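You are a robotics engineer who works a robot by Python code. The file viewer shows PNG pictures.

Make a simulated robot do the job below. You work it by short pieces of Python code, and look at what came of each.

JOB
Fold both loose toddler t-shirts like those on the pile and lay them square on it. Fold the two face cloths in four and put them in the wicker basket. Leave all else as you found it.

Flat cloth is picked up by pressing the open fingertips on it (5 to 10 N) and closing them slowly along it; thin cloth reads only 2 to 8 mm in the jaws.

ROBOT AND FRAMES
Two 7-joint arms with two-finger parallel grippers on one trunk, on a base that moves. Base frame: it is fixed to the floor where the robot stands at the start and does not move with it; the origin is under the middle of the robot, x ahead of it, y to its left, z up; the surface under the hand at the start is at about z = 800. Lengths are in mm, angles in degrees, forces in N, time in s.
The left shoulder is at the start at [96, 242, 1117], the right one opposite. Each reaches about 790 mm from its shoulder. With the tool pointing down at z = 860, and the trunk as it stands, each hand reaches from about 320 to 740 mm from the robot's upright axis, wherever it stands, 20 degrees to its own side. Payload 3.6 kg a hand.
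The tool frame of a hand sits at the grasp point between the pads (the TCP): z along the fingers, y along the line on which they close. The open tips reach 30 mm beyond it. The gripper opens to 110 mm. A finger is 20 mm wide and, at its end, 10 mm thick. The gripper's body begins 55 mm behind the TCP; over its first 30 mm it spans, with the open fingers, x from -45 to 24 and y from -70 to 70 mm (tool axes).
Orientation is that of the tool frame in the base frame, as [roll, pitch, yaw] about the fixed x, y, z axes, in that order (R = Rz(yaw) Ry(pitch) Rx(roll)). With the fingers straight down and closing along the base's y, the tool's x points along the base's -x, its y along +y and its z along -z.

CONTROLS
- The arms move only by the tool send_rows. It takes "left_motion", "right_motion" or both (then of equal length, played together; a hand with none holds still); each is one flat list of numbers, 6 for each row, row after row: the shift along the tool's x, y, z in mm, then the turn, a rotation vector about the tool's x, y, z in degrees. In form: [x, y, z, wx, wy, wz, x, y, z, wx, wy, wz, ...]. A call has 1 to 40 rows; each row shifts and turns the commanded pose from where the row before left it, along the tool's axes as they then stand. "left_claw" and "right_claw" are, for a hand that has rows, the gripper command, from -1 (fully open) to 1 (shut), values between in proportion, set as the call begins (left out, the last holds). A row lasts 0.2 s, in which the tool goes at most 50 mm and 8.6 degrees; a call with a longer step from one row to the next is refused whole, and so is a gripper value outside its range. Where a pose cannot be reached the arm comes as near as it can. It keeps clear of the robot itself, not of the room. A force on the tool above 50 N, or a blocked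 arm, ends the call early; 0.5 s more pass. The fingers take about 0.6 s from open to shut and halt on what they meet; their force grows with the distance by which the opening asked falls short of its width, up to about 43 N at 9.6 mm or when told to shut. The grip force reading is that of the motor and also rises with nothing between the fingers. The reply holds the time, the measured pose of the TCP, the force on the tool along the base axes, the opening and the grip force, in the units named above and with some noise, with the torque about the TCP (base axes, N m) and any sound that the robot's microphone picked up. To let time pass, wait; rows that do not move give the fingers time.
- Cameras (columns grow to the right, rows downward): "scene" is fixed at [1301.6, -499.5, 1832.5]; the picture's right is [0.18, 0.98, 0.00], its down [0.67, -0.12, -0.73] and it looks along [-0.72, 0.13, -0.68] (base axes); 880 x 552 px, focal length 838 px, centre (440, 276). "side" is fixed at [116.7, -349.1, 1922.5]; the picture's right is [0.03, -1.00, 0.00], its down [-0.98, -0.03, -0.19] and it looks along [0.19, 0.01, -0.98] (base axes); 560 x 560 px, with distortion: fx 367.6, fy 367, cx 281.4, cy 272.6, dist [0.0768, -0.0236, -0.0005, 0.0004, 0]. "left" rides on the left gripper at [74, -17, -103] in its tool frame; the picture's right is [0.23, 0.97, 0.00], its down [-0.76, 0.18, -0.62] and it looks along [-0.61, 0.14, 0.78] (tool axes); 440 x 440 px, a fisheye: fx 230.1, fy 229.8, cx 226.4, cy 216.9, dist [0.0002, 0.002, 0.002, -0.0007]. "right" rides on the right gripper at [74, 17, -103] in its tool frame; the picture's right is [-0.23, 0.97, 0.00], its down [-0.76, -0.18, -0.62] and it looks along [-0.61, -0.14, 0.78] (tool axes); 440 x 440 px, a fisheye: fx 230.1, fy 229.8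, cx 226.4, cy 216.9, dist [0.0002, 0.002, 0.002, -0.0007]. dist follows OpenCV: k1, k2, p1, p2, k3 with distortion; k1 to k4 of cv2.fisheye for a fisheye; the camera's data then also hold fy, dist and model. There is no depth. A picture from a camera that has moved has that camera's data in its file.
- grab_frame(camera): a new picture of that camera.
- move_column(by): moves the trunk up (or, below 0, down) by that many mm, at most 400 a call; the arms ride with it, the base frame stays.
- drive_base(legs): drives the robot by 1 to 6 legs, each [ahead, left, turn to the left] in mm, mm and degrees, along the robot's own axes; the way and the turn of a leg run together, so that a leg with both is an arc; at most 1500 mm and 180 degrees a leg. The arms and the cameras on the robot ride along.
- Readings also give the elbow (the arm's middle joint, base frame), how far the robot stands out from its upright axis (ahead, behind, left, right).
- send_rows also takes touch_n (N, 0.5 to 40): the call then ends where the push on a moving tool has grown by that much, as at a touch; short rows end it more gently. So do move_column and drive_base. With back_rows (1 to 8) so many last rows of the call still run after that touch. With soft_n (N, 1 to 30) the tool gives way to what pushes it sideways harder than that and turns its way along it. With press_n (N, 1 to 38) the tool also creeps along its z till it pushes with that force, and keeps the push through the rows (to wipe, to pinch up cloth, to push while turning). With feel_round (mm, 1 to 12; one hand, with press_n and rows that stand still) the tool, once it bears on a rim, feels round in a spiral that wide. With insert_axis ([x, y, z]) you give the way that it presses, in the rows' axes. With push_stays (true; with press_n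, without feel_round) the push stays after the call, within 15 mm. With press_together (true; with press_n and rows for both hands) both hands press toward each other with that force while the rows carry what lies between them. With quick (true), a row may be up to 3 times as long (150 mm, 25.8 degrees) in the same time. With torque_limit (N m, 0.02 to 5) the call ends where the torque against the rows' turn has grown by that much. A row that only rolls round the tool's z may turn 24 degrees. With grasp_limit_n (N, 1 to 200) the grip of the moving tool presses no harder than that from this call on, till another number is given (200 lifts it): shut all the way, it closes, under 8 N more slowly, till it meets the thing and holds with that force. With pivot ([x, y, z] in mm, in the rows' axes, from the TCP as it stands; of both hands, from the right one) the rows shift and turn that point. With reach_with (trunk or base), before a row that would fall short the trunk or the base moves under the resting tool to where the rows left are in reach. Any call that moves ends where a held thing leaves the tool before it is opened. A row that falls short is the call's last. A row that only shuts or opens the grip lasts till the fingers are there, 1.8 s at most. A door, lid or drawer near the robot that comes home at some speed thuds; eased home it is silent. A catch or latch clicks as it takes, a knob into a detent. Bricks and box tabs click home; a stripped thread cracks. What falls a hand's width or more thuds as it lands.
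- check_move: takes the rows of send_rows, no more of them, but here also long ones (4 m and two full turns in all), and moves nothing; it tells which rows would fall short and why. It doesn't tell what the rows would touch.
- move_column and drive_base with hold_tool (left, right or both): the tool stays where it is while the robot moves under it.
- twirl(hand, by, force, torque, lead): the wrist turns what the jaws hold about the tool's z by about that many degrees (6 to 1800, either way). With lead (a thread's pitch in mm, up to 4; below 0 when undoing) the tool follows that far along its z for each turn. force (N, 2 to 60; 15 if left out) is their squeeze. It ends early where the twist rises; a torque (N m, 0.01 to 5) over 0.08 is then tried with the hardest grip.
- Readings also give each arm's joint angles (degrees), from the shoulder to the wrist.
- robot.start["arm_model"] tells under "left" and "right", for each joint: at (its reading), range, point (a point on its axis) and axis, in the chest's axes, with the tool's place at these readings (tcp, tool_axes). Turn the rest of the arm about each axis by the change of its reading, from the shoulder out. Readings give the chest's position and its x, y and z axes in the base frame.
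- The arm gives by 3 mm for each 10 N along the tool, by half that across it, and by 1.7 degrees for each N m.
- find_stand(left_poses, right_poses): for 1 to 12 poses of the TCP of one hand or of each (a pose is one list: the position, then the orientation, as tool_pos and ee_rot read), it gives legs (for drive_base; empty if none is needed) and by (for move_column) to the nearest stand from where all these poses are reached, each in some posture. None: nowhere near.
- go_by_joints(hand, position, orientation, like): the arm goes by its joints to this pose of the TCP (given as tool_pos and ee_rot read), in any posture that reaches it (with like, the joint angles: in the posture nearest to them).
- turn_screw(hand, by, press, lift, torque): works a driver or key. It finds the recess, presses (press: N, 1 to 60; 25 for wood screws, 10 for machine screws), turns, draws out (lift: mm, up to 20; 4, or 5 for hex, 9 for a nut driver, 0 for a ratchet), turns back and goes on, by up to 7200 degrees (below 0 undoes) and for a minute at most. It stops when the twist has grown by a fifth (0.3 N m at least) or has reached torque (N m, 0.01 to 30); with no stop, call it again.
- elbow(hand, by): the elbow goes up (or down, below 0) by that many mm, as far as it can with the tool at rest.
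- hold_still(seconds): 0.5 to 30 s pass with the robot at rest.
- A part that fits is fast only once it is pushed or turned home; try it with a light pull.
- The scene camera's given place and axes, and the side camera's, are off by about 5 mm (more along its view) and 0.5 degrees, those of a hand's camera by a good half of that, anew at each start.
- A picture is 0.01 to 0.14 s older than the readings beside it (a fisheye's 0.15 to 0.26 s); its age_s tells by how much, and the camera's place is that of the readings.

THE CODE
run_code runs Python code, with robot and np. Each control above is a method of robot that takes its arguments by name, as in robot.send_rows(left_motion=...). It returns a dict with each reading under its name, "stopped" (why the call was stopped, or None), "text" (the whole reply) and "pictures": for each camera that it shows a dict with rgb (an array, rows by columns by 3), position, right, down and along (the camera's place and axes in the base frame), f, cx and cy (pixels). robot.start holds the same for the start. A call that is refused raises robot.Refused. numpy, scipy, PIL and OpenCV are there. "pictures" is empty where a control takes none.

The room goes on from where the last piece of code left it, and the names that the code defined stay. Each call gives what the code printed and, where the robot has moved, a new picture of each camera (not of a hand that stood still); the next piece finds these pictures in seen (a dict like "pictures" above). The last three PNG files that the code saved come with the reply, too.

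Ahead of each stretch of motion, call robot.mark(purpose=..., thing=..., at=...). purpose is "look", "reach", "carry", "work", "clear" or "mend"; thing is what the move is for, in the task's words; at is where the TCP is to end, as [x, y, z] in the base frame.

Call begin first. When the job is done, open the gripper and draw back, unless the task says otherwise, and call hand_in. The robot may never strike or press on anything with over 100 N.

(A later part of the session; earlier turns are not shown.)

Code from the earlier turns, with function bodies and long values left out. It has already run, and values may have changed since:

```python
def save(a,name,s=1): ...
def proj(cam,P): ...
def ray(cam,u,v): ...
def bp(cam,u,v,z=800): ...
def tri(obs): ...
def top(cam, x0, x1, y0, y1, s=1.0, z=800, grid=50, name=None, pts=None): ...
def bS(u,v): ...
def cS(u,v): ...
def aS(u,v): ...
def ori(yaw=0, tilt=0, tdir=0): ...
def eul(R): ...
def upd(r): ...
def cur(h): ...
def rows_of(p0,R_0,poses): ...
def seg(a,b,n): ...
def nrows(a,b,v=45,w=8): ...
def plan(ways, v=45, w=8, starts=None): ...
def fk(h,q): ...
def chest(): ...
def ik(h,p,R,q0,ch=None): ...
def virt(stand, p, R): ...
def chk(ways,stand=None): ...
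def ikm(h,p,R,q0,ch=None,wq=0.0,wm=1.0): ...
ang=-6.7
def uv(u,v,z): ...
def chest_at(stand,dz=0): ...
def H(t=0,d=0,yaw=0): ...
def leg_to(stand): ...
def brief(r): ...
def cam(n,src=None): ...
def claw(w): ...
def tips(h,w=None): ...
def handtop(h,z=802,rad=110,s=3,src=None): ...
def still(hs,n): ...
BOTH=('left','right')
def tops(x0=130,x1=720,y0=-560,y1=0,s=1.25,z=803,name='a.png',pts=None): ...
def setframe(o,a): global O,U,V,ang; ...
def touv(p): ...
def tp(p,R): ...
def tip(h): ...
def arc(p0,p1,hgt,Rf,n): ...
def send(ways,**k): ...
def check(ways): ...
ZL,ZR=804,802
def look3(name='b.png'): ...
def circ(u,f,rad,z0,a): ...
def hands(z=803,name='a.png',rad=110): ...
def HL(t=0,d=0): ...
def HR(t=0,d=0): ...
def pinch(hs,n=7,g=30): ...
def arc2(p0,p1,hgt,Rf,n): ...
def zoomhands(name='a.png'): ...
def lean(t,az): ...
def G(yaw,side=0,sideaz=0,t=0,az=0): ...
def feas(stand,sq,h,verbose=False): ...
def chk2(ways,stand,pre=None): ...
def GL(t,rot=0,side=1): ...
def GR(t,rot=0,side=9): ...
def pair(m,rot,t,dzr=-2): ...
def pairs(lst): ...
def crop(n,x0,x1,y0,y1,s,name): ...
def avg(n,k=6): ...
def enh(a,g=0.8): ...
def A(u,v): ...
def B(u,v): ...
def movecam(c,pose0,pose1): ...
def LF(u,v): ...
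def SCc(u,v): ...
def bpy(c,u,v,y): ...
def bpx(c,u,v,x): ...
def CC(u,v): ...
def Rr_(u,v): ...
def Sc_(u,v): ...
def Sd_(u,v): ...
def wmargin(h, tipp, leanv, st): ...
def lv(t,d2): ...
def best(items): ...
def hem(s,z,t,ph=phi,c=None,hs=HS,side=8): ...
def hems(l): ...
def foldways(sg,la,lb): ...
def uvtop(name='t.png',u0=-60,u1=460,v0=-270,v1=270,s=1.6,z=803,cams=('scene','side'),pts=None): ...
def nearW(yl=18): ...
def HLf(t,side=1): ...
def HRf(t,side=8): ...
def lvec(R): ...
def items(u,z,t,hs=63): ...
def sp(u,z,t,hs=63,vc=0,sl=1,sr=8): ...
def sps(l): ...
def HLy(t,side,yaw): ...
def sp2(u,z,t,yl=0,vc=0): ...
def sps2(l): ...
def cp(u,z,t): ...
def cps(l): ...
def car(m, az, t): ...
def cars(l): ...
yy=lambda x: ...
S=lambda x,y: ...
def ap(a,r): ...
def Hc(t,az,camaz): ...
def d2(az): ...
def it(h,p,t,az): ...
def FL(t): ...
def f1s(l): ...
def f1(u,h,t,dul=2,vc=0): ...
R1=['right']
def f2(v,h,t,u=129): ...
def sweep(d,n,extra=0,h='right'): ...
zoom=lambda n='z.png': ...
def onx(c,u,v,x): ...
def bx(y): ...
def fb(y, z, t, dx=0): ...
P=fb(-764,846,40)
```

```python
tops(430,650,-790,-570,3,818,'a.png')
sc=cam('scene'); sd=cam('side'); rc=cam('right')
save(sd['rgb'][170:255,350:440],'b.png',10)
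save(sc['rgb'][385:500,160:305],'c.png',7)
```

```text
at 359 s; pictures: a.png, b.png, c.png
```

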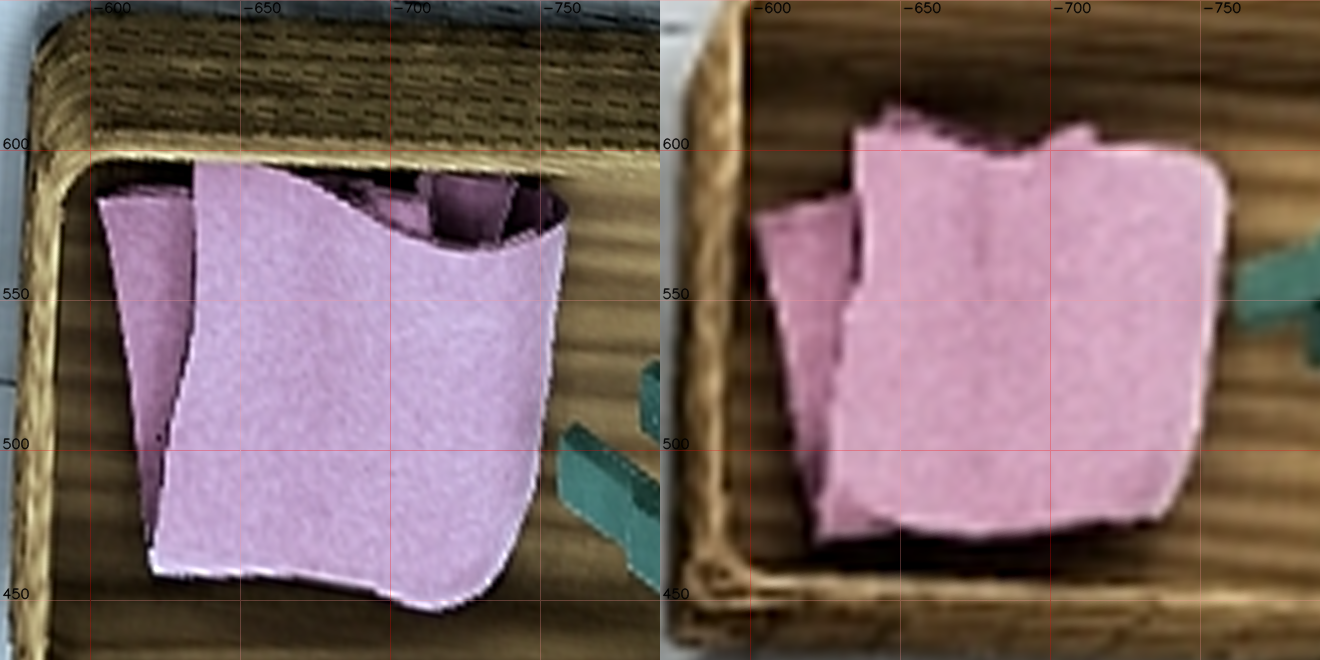

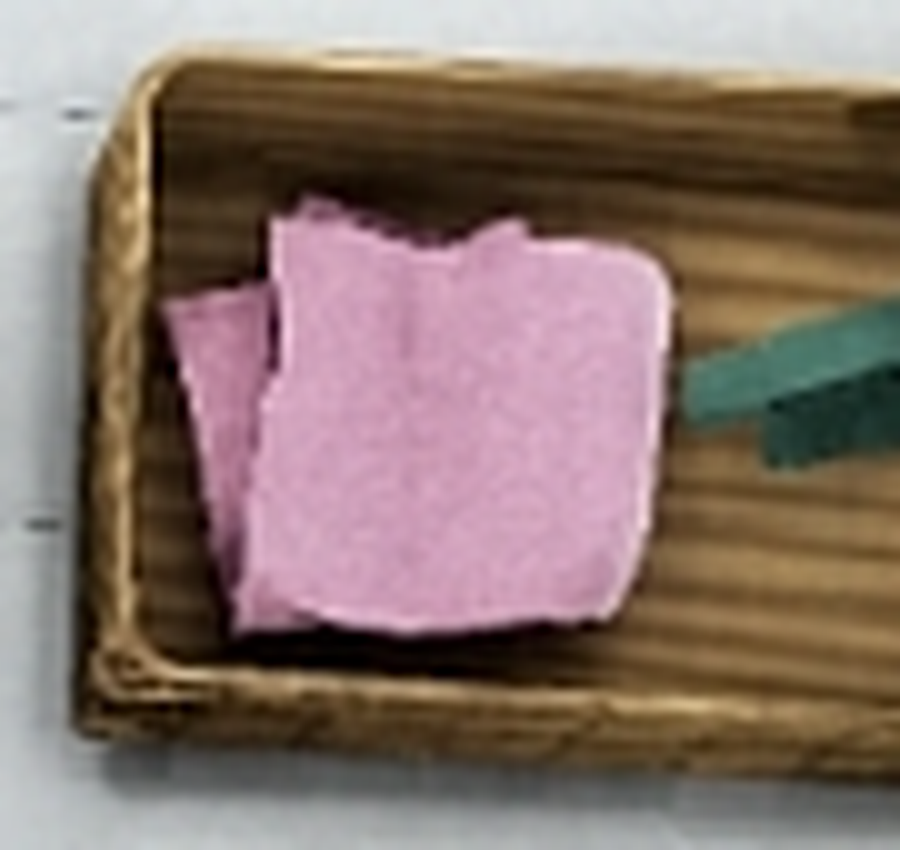

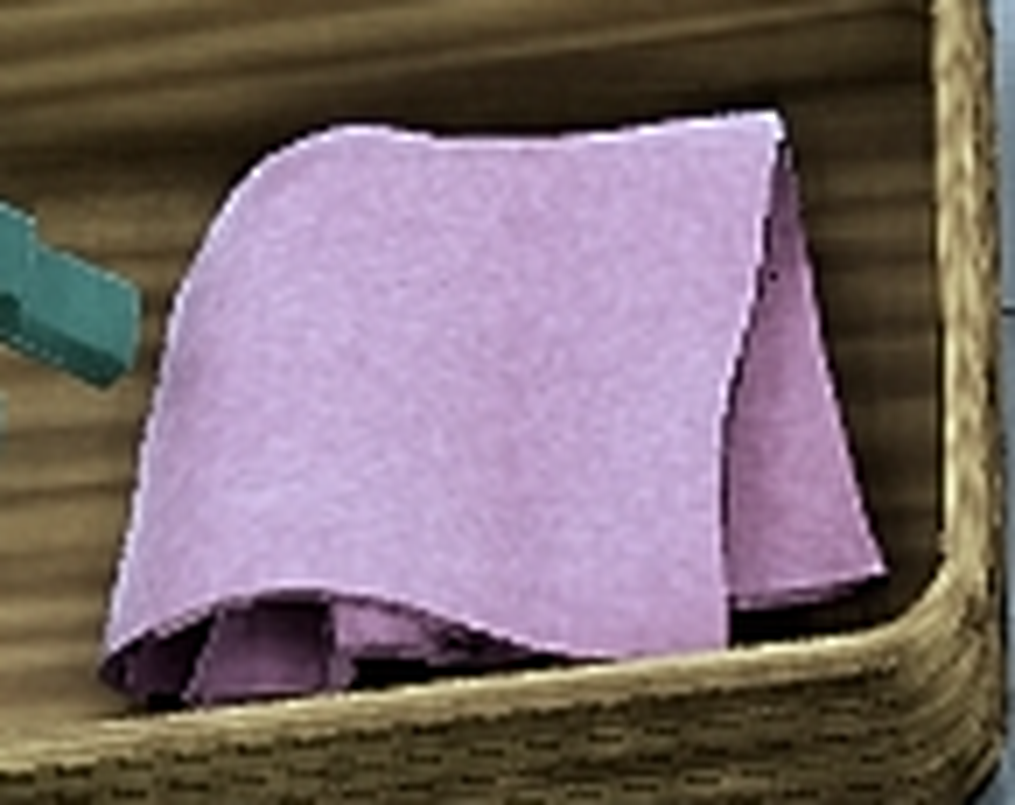

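```python
def fp(y,z,t=0,camaz=88): return tp([bx(y),y,z],Hc(t,-92,camaz))
w=[fp(-760,885,26,0),fp(-730,885,6,62),fp(-720,862,0,88),fp(-720,829,0,88)]
print(chk({'right':w}))
robot.mark(purpose='work',thing='pink face cloth',at=[float(a) for a in w[-1][0]])
r=brief(robot.send_rows(**plan({'right':w},v=[25,25,15,11],w=8),right_claw=claw(58)))
r=brief(robot.send_rows(**still(R1,3),press_n=8))
crop('scene',80,380,290,530,3.6,'c.png')
```

```text
every row is in reach
t 362.5 stopped None base [-73.7, -460.2, 0.5] trunk [-232.0, 531.0]
  left [489.1, -217.2, 980.1] [-175.2, -0.5, 72.9] F [0.1, -0.6, -0.3] w 29.8 g 0.1 q [112, 39, -95, 84, -121, 119, 77]
  right [532.3, -719.9, 858.6] [179.6, 0.0, 88.1] F [-0.3, -0.1, 2.2] w 58.0 g 0.1 q [98, 38, -96, 75, -121, 97, -80]
  >> right joints allow a turn about the tool's z of: [270.0, -90.0]
t 363.3 stopped None base [-73.7, -460.2, 0.5] trunk [-232.0, 531.0]
  left [488.9, -217.1, 980.1] [-175.2, -0.5, 72.9] F [-0.1, -0.5, -0.1] w 29.8 g 0.0 q [112, 39, -95, 84, -121, 119, 77]
  right [531.7, -719.0, 855.8] [179.5, 0.0, 88.2] F [0.3, 0.1, 4.2] w 58.0 g 0.0 q [98, 38, -96, 75, -121, 97, -80]
  >> right joints allow a turn about the tool's z of: [270.0, -90.0]
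at 363 s; pictures: scene, right, side, c.png
```

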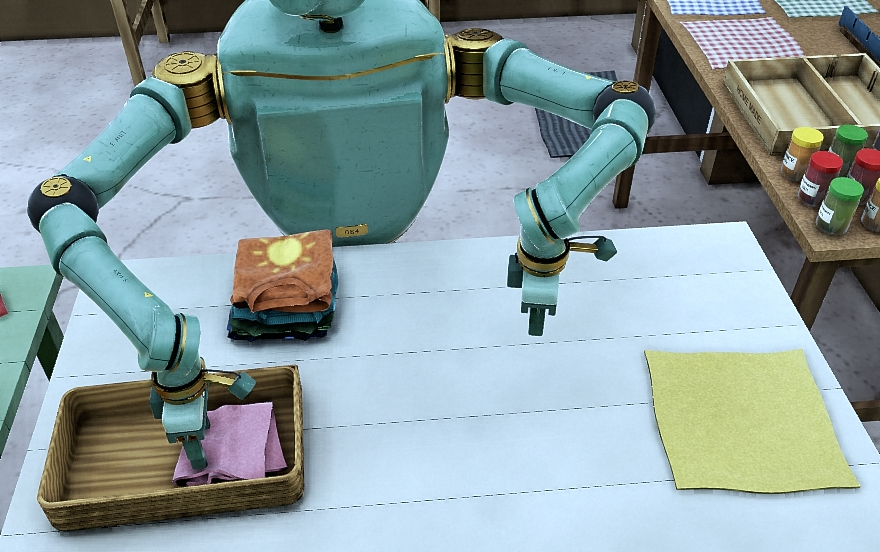

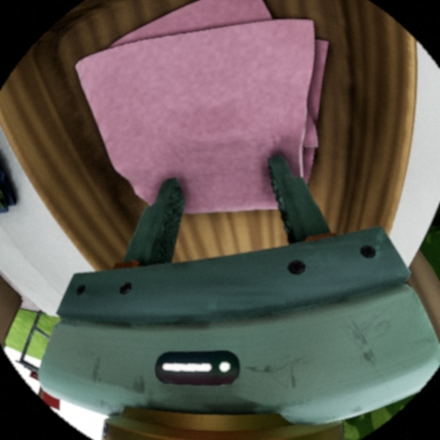

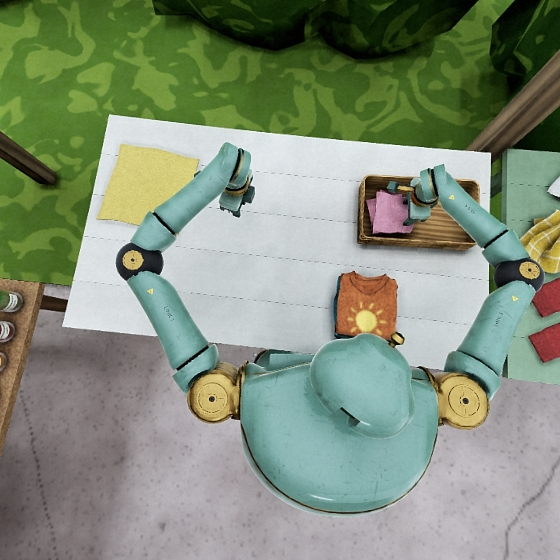

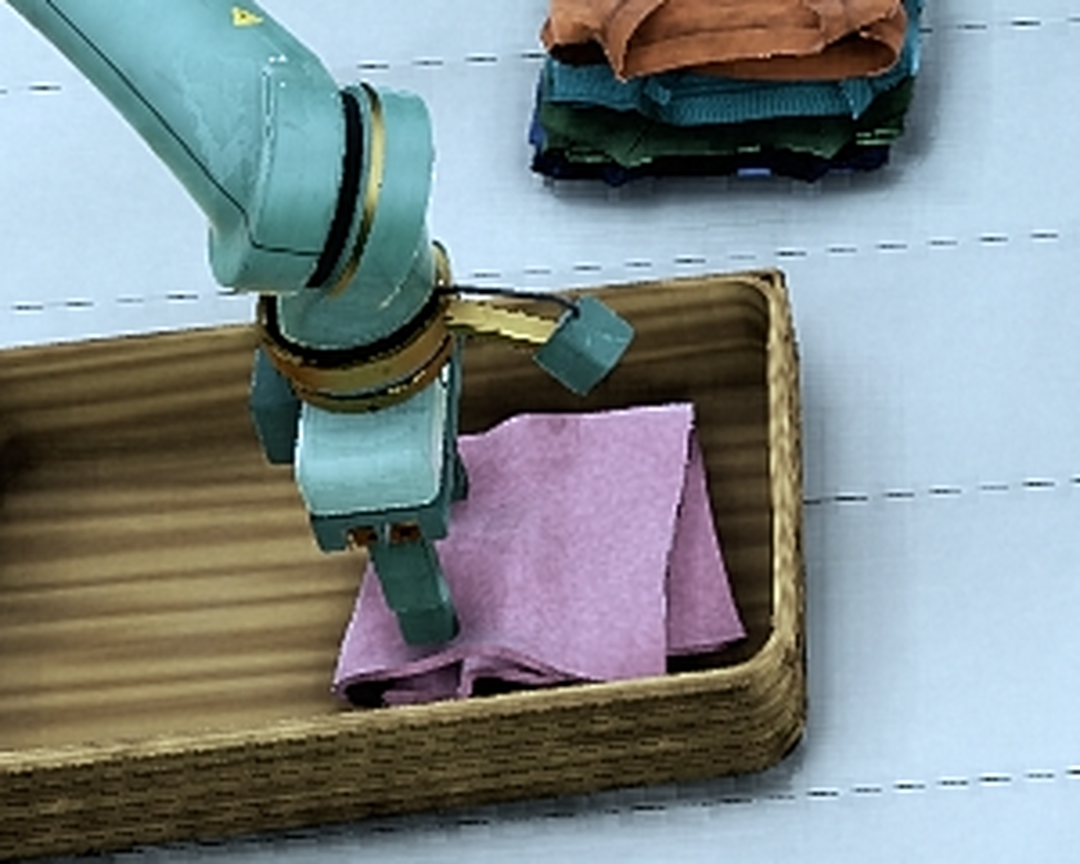

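```python
tops(410,790,-100,290,2,803,'a.png')
sc=cam('scene'); sd=cam('side')
def ymask(c):
    im=top(c,410,790,-100,290,2,z=804)
    return im
```

```text
at 363 s; pictures: a.png
```

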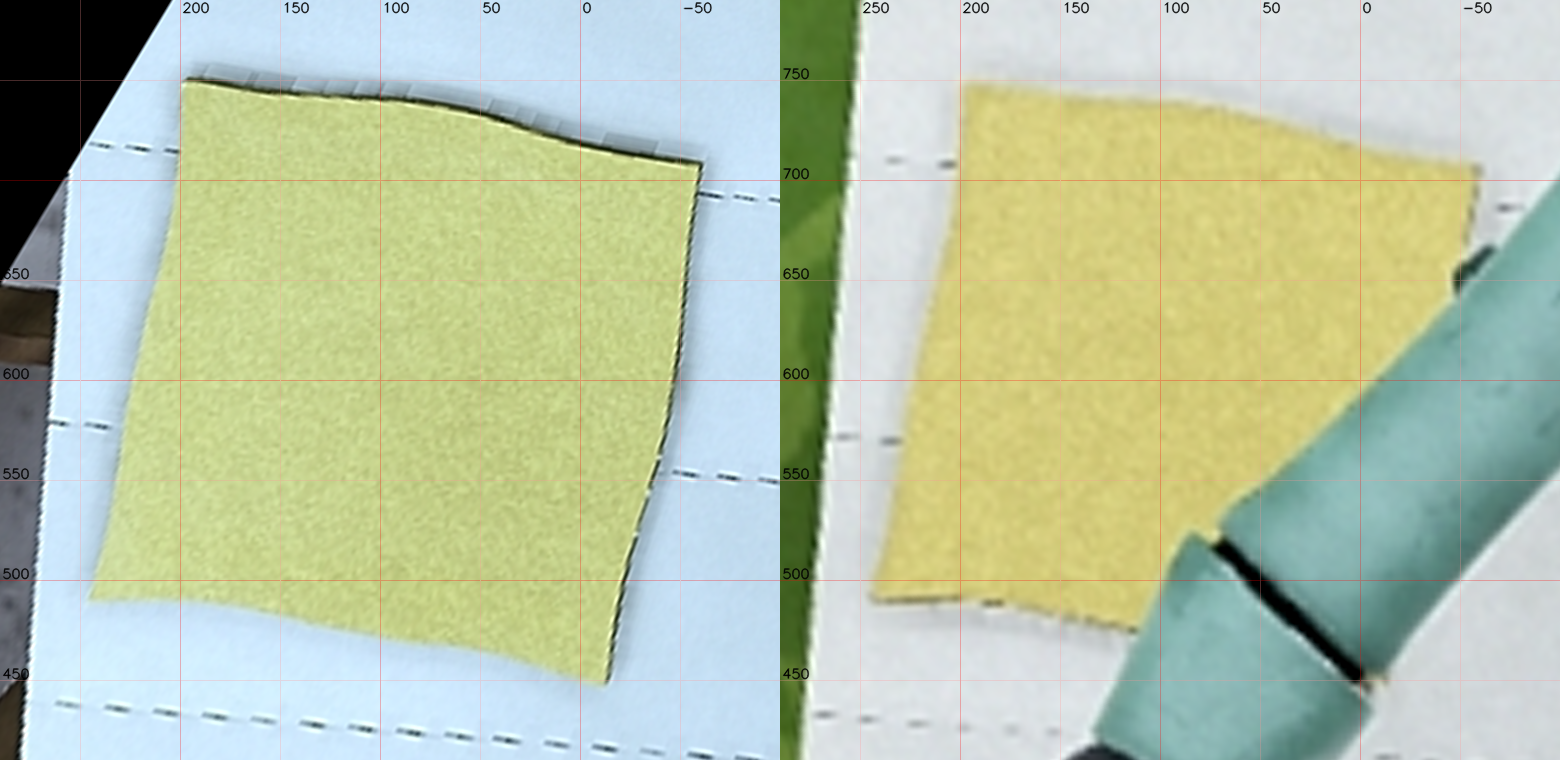

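```python
setframe([600,91],80.3); CF=ang-90
def g1(u,h,t,vs=100): return tp(uv(u,vs,ZL+h),FL(t)),tp(uv(u,-vs,ZR+h),FL(t))
def g1s(l,vs=100):
    ps=[g1(*a,vs=vs) if len(a)==3 else g1(*a) for a in l]; return {'left':[p[0] for p in ps],'right':[p[1] for p in ps]}
path=[(0,40,0),(0,3,0),(-15,60,0),(-40,122,-8),(-100,100,-20),(-160,60,-32),(-205,22,-40),(-235,28,-38),(-240,90,-10)]
for S in [(-36,40,0),(-36,40,-8),(-36,40,5),(-50,40,0)]:
    W=g1s(path)
    pre={h:[virt(S,*g1(0,110,0)[i])] for i,h in enumerate(['left','right'])}
    print(S,chk2(W,S,pre)); print('   f2:',chk2({'right':[tp(uv(-160,0,ZR+60),Hc(0,0,CF)),tp(uv(-160,0,ZR+5),Hc(0,0,CF))]},S))
```

```text
(-36, 40, 0) left hand would fall short: row 8, 9, 10 (row 8: joint 5, 7 at its end (1 is at the shoulder); short by 34.0 mm and 5.0 degrees; another posture of the arm reaches the last pose; with reach_with the robot looks for a place from which the rows are in reach)
right hand would fall short: row 9 (row 9: the arm would meet the robot's body; short by 13.0 mm and 1.0 degrees; another posture of the arm reaches the last pose; with reach_with the robot looks for a place from which the rows are in reach)
   f2: every row is in reach
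(-36, 40, -8) left hand would fall short: row 8, 9, 10 (row 8: joint 4, 5 at its end (1 is at the shoulder); short by 49.0 mm and 6.0 degrees; another posture of the arm reaches the last pose; with reach_with the robot looks for a place from which the rows are in reach)
right hand would fall short: row 9 (row 9: the arm would meet the robot's body; short by 14.0 mm and 1.0 degrees; another posture of the arm reaches the last pose; with reach_with the robot looks for a place from which the rows are in reach)
   f2: every row is in reach
(-36, 40, 5) left hand would fall short: row 8, 9 (row 8: joint 5, 7 at its end (1 is at the shoulder); short by 27.0 mm and 4.0 degrees; another posture of the arm reaches the last pose; with reach_with the robot looks for a place from which the rows are in reach)
right hand would fall short: row 9 (row 9: the arm would meet the robot's body; short by 13.0 mm and 1.0 degrees; another posture of the arm reaches the last pose; with reach_with the robot looks for a place from which the rows are in reach)
   f2: every row is in reach
(-50, 40, 0) left hand would fall short: row 8, 9 (row 8: joint 5, 7 at its end (1 is at the shoulder); short by 30.0 mm and 4.0 degrees; another posture of the arm reaches the last pose; with reach_with the robot looks for a place from which the rows are in reach)
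   f2: every row is in reach
at 363 s; pictures: scene, side
```

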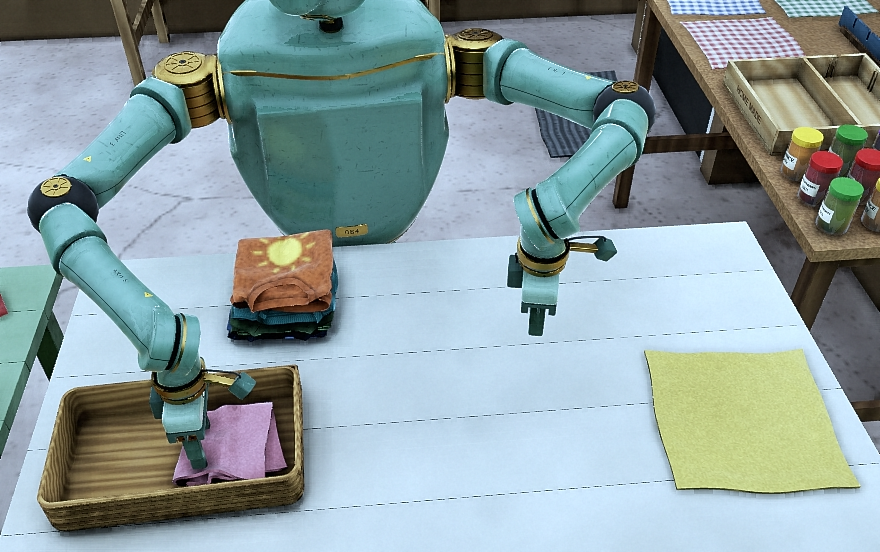

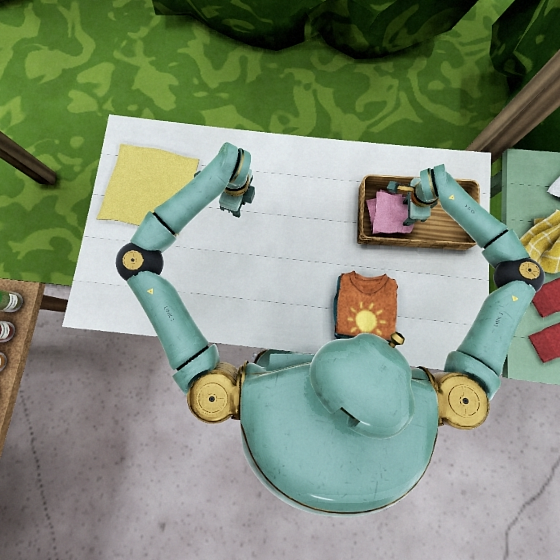

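```python
def test(S,path):
    W=g1s(path)
    pre={h:[virt(S,*g1(0,110,0)[i])] for i,h in enumerate(['left','right'])}
    t=chk2(W,S,pre); print(S,path[-3:], ' | '.join(l[:130] for l in t.split('\n')))
pA=[(0,40,0),(0,3,0),(-8,60,0),(-20,122,-8),(-80,100,-20),(-135,60,-30),(-175,22,-35),(-203,28,-30),(-200,90,-5)]
pB=[(0,40,0),(0,3,0),(-8,60,0),(-20,122,-8),(-80,100,-20),(-135,60,-30),(-185,20,-32),(-213,26,-25),(-210,90,0)]
pC=[(0,40,0),(0,3,0),(-8,60,0),(-20,122,-8),(-80,100,-20),(-135,60,-30),(-180,20,-40),(-208,26,-35),(-200,90,0)]
for S in [(-45,40,0),(-55,40,0),(-55,40,6),(-62,40,0)]:
    for p in (pA,pB,pC): test(S,p)
```

```text
(-45, 40, 0) [(-175, 22, -35), (-203, 28, -30), (-200, 90, -5)] every row is in reach
(-45, 40, 0) [(-185, 20, -32), (-213, 26, -25), (-210, 90, 0)] every row is in reach
(-45, 40, 0) [(-180, 20, -40), (-208, 26, -35), (-200, 90, 0)] left hand would fall short: row 8, 9 (row 8: joint 5, 7 at its end (1 is at the shoulder); short by 22.0 mm and 4.0 degrees; anoth
(-55, 40, 0) [(-175, 22, -35), (-203, 28, -30), (-200, 90, -5)] every row is in reach
(-55, 40, 0) [(-185, 20, -32), (-213, 26, -25), (-210, 90, 0)] every row is in reach
(-55, 40, 0) [(-180, 20, -40), (-208, 26, -35), (-200, 90, 0)] left hand would fall short: row 8, 9 (row 8: joint 5, 7 at its end (1 is at the shoulder); short by 19.0 mm and 3.0 degrees; anoth
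(-55, 40, 6) [(-175, 22, -35), (-203, 28, -30), (-200, 90, -5)] left hand would fall short: row 1, 2, 3, 4 (row 1: the arm is stretched; short by 11.0 mm and 0.0 degrees; another posture of the 
(-55, 40, 6) [(-185, 20, -32), (-213, 26, -25), (-210, 90, 0)] left hand would fall short: row 1, 2, 3, 4 (row 1: the arm is stretched; short by 11.0 mm and 0.0 degrees; another posture of the 
(-55, 40, 6) [(-180, 20, -40), (-208, 26, -35), (-200, 90, 0)] left hand would fall short: row 1, 2, 3, 4, 8 (row 1: the arm is stretched; short by 11.0 mm and 0.0 degrees; another posture of t
(-62, 40, 0) [(-175, 22, -35), (-203, 28, -30), (-200, 90, -5)] every row is in reach
(-62, 40, 0) [(-185, 20, -32), (-213, 26, -25), (-210, 90, 0)] every row is in reach
(-62, 40, 0) [(-180, 20, -40), (-208, 26, -35), (-200, 90, 0)] left hand would fall short: row 8, 9 (row 8: joint 5, 7 at its end (1 is at the shoulder); short by 18.0 mm and 3.0 degrees; anoth
at 363 s; pictures: scene, side
```

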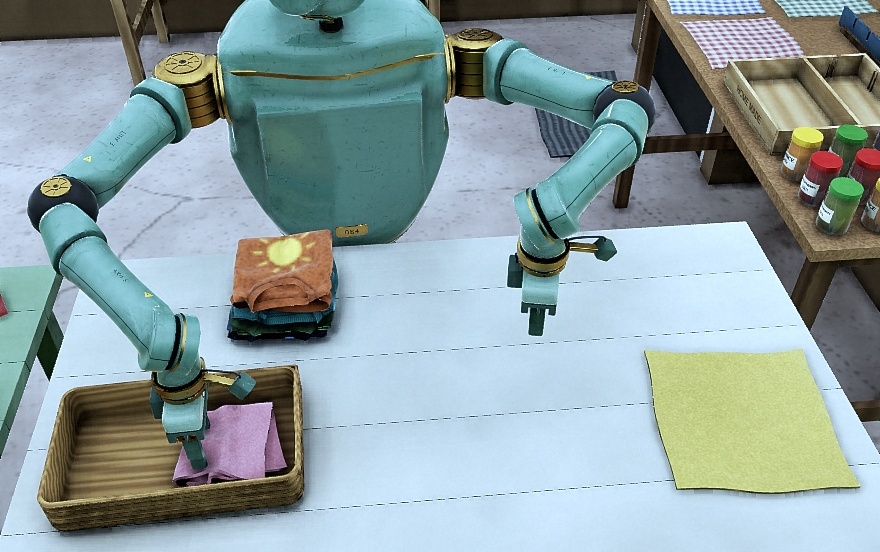

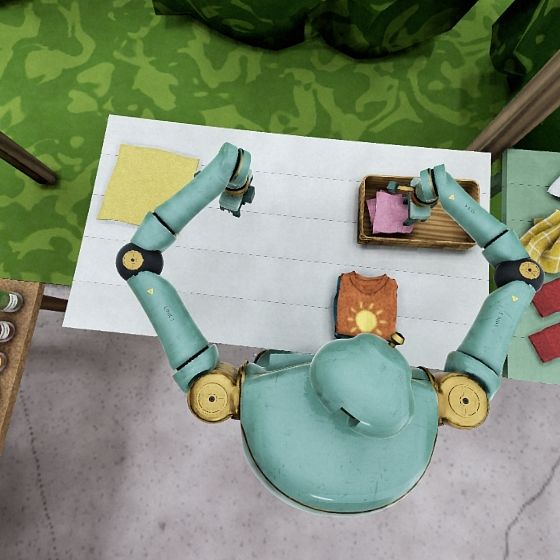

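```python
Sy=(-52,35,-1)
test(Sy,pB)
pl,pr=[virt(Sy,*p) for p in g1(0,100,0)]
l0=cur('left'); mid=seg(l0,pl,3)
W={'left':[mid[0],mid[1],pl],'right':[fp(-718,880),fp(-660,908,0,86),pr]}
print(chk(W))
robot.mark(purpose='clear',thing='pink face cloth',at=[float(a) for a in pr[0]])
r=brief(robot.send_rows(**plan(W,v=[18,35,42],w=6),left_claw=claw(38)))
crop('scene',80,380,290,530,3.6,'c.png')
tops(430,650,-790,-570,3,818,'a.png')
robot.mark(purpose='reach',thing='yellow face cloth',at=[float(a) for a in g1(0,100,0)[1][0]])
r=brief(robot.drive_base(legs=[leg_to(Sy)]))
```

```text
(-52, 35, -1) [(-185, 20, -32), (-213, 26, -25), (-210, 90, 0)] every row is in reach
every row is in reach
t 366.2 stopped None base [-73.7, -460.3, 0.5] trunk [-232.0, 531.0]
  left [591.1, -288.0, 933.7] [-179.9, 0.0, 81.8] F [0.2, -1.1, 0.1] w 37.8 g 0.0 q [104, 15, -92, 46, -122, 109, 78]
  right [563.7, -486.1, 929.2] [-179.6, 0.4, 81.9] F [-0.4, 0.2, 0.1] w 58.0 g 0.0 q [105, -2, -96, 41, -118, 107, -74]
  >> left joints allow a turn about the tool's z of: [250.0, -100.0] | right joints allow a turn about the tool's z of: [250.0, -100.0]
t 369.5 stopped None base [-53.6, 35.7, -0.9] trunk [-232.0, 531.0]
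  left [617.4, 193.3, 933.6] [-179.9, 0.0, 80.5] F [0.2, -0.5, 0.1] w 37.8 g 0.1 q [104, 15, -92, 46, -122, 109, 78]
  right [585.1, -4.3, 929.5] [-179.6, 0.4, 80.6] F [-0.1, 0.8, 0.1] w 58.0 g 0.1 q [105, -2, -96, 41, -118, 107, -73]
at 370 s; pictures: scene, right, left, side, c.png, a.png
```

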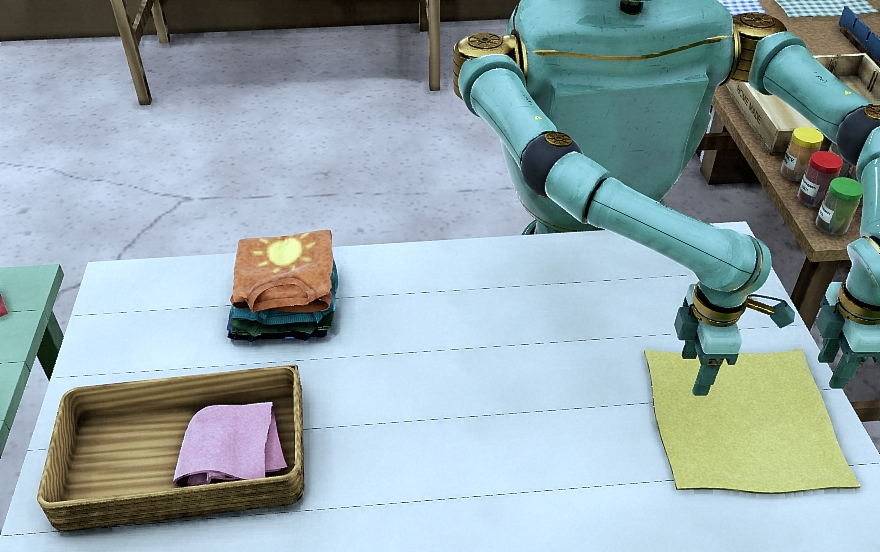

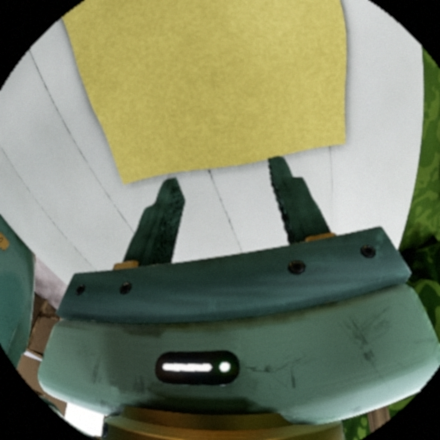

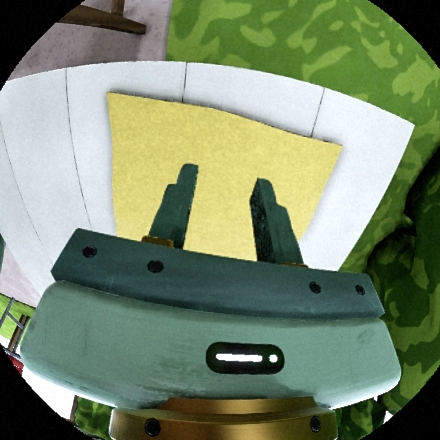

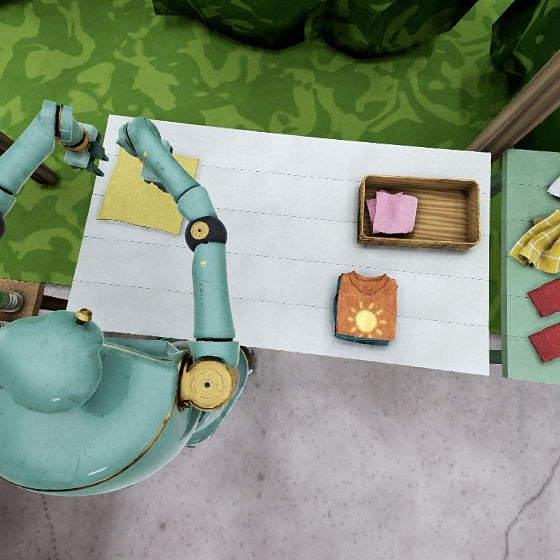

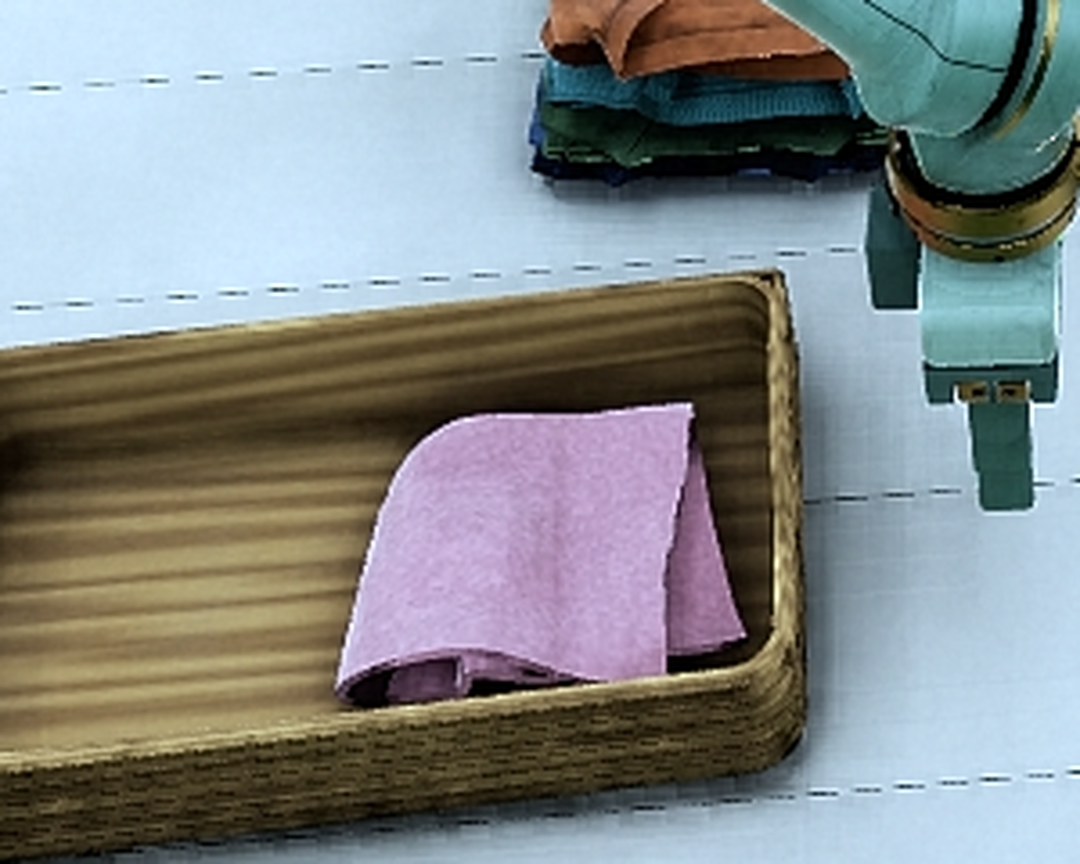

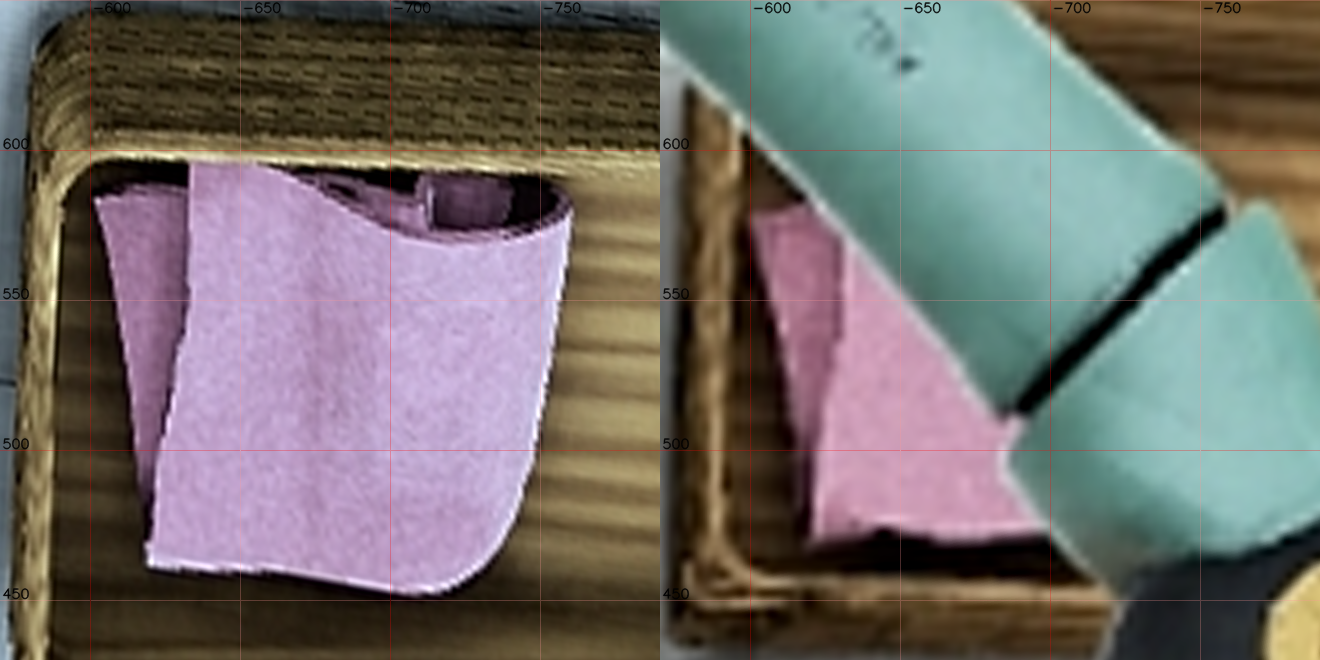

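```python
uvtop('t.png',-170,170,-170,170,2.2,805,cams=('left','right'),pts=[tip('left'),tip('right')])
uvtop('t2.png',-170,170,-170,170,2.2,805,cams=('scene','side'))
```

```text
at 370 s; pictures: t.png, t2.png
```

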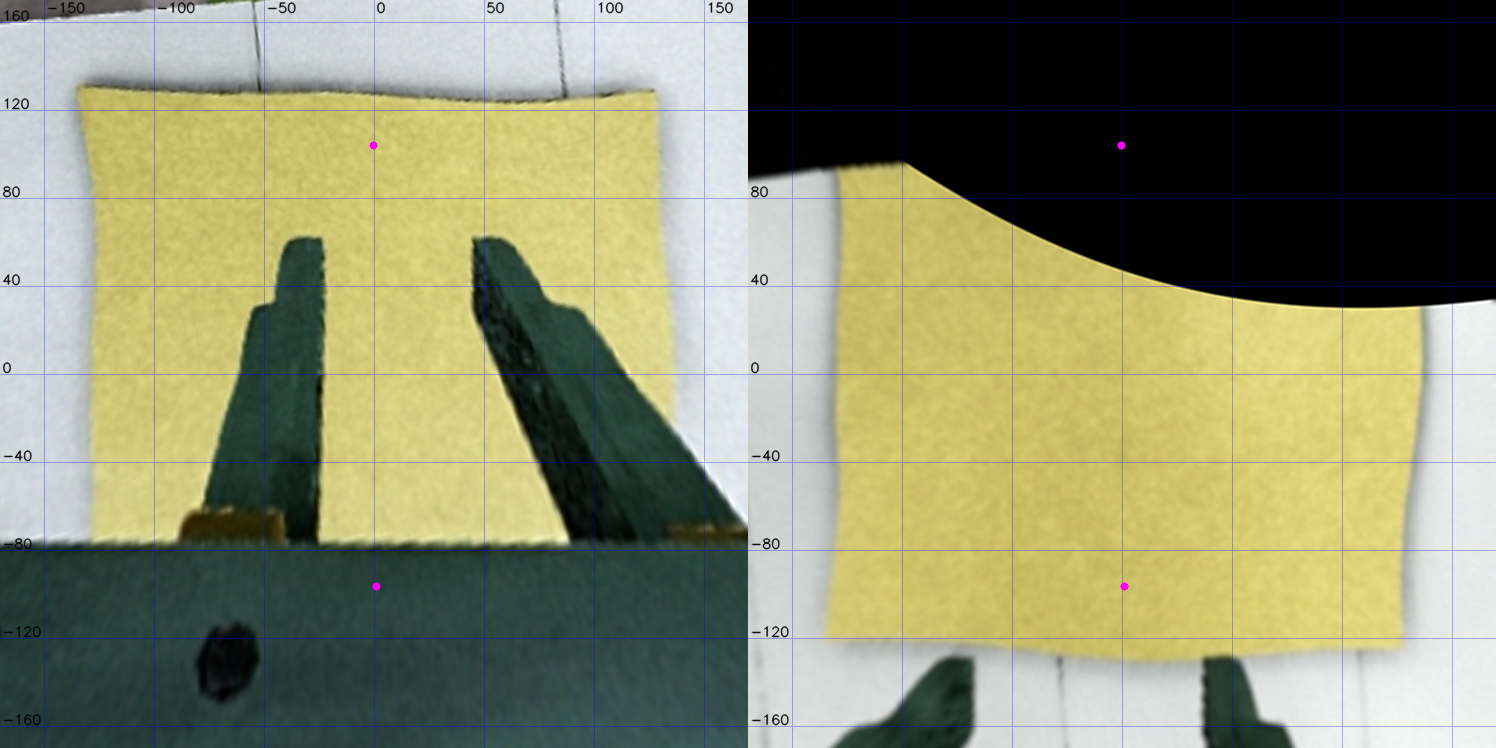

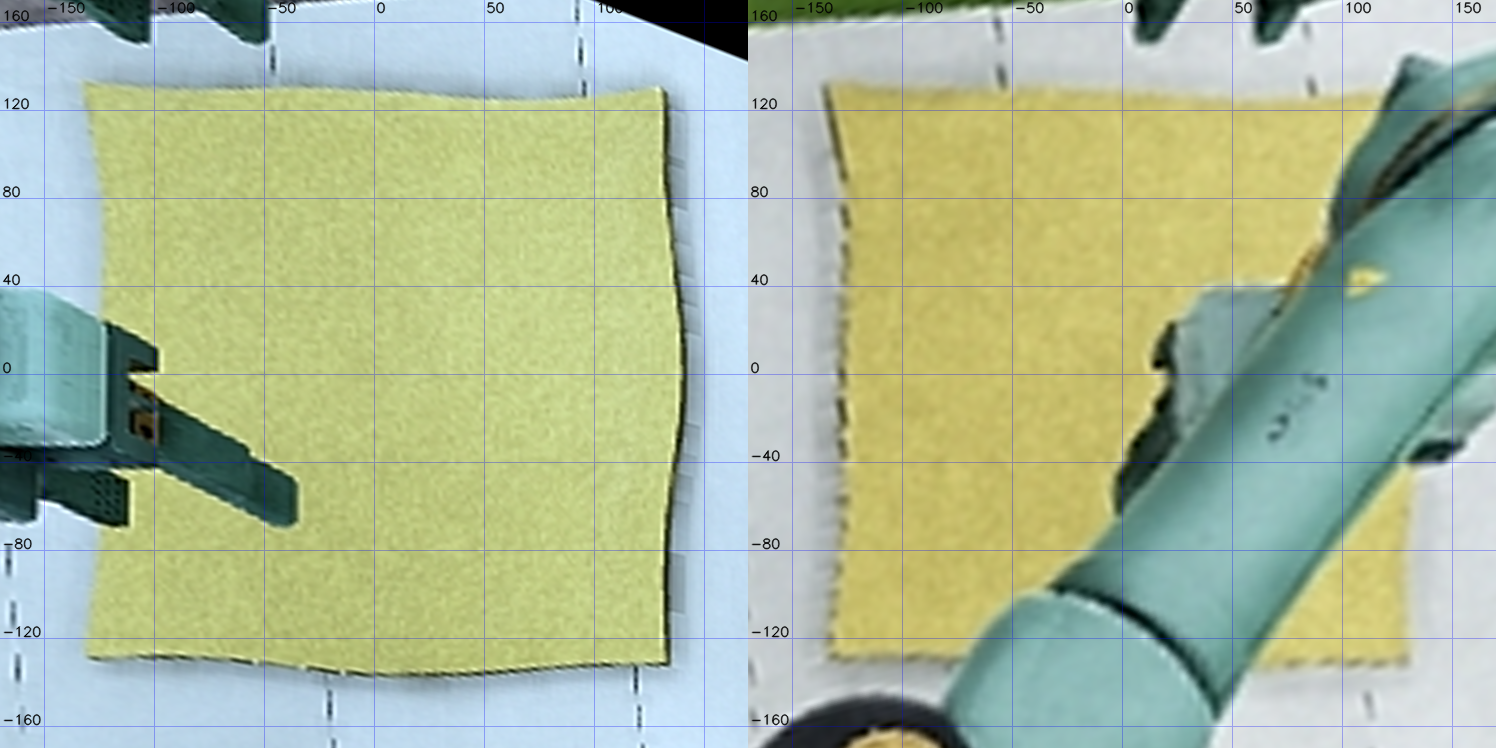

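```python
W=g1s([(1,22,0),(1,4,0)])
robot.mark(purpose='reach',thing='yellow face cloth',at=[float(a) for a in W['right'][-1][0]])
r=brief(robot.send_rows(**plan(W,v=[32,9]),right_claw=claw(38)))
r=pinch(BOTH)
zoomhands('z.png'); crop('scene',620,880,320,510,4,'c.png')
```

```text
t 370.9 stopped None base [-53.6, 35.7, -0.9] trunk [-232.0, 531.0]
  left [618.3, 188.9, 838.4] [-179.9, 0.0, 80.6] F [-0.2, -0.7, 0.3] w 37.8 g 0.0 q [94, 12, -91, 40, -123, 99, 81]
  right [584.7, -7.7, 836.1] [-179.9, 0.0, 80.1] F [-0.1, 0.1, 0.6] w 38.4 g 0.0 q [95, -3, -96, 38, -119, 97, -70]
  >> left joints allow a turn about the tool's z of: [250.0, -100.0] | right joints allow a turn about the tool's z of: [250.0, -100.0]
t 371.6 stopped None base [-53.6, 35.7, -0.9] trunk [-232.0, 531.0]
  left [617.5, 188.7, 836.6] [179.9, -0.1, 80.5] F [1.7, -1.0, 5.6] w 37.8 g 0.1 q [94, 12, -91, 40, -123, 98, 81]
  right [583.9, -8.3, 833.3] [180.0, 0.0, 80.1] F [-0.6, 0.6, 5.5] w 38.4 g 0.2 q [95, -3, -96, 38, -119, 96, -70]
  >> left joints allow a turn about the tool's z of: [250.0, -100.0] | right joints allow a turn about the tool's z of: [250.0, -100.0]
t 374.3 stopped None base [-53.6, 35.7, -0.9] trunk [-232.0, 531.0]
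  left [617.3, 188.3, 836.4] [-179.9, 0.0, 80.3] F [-0.5, -0.5, 7.3] w 4.3 g 26.6 q [94, 11, -91, 40, -123, 98, 80]
  right [583.1, -7.6, 833.1] [179.8, -0.2, 80.4] F [-0.3, 1.0, 5.9] w 4.3 g 26.4 q [95, -2, -96, 39, -119, 96, -69]
  >> left joints allow a turn about the tool's z of: [250.0, -100.0] | right joints allow a turn about the tool's z of: [250.0, -100.0]
at 374 s; pictures: scene, right, left, side, z.png, c.png
```

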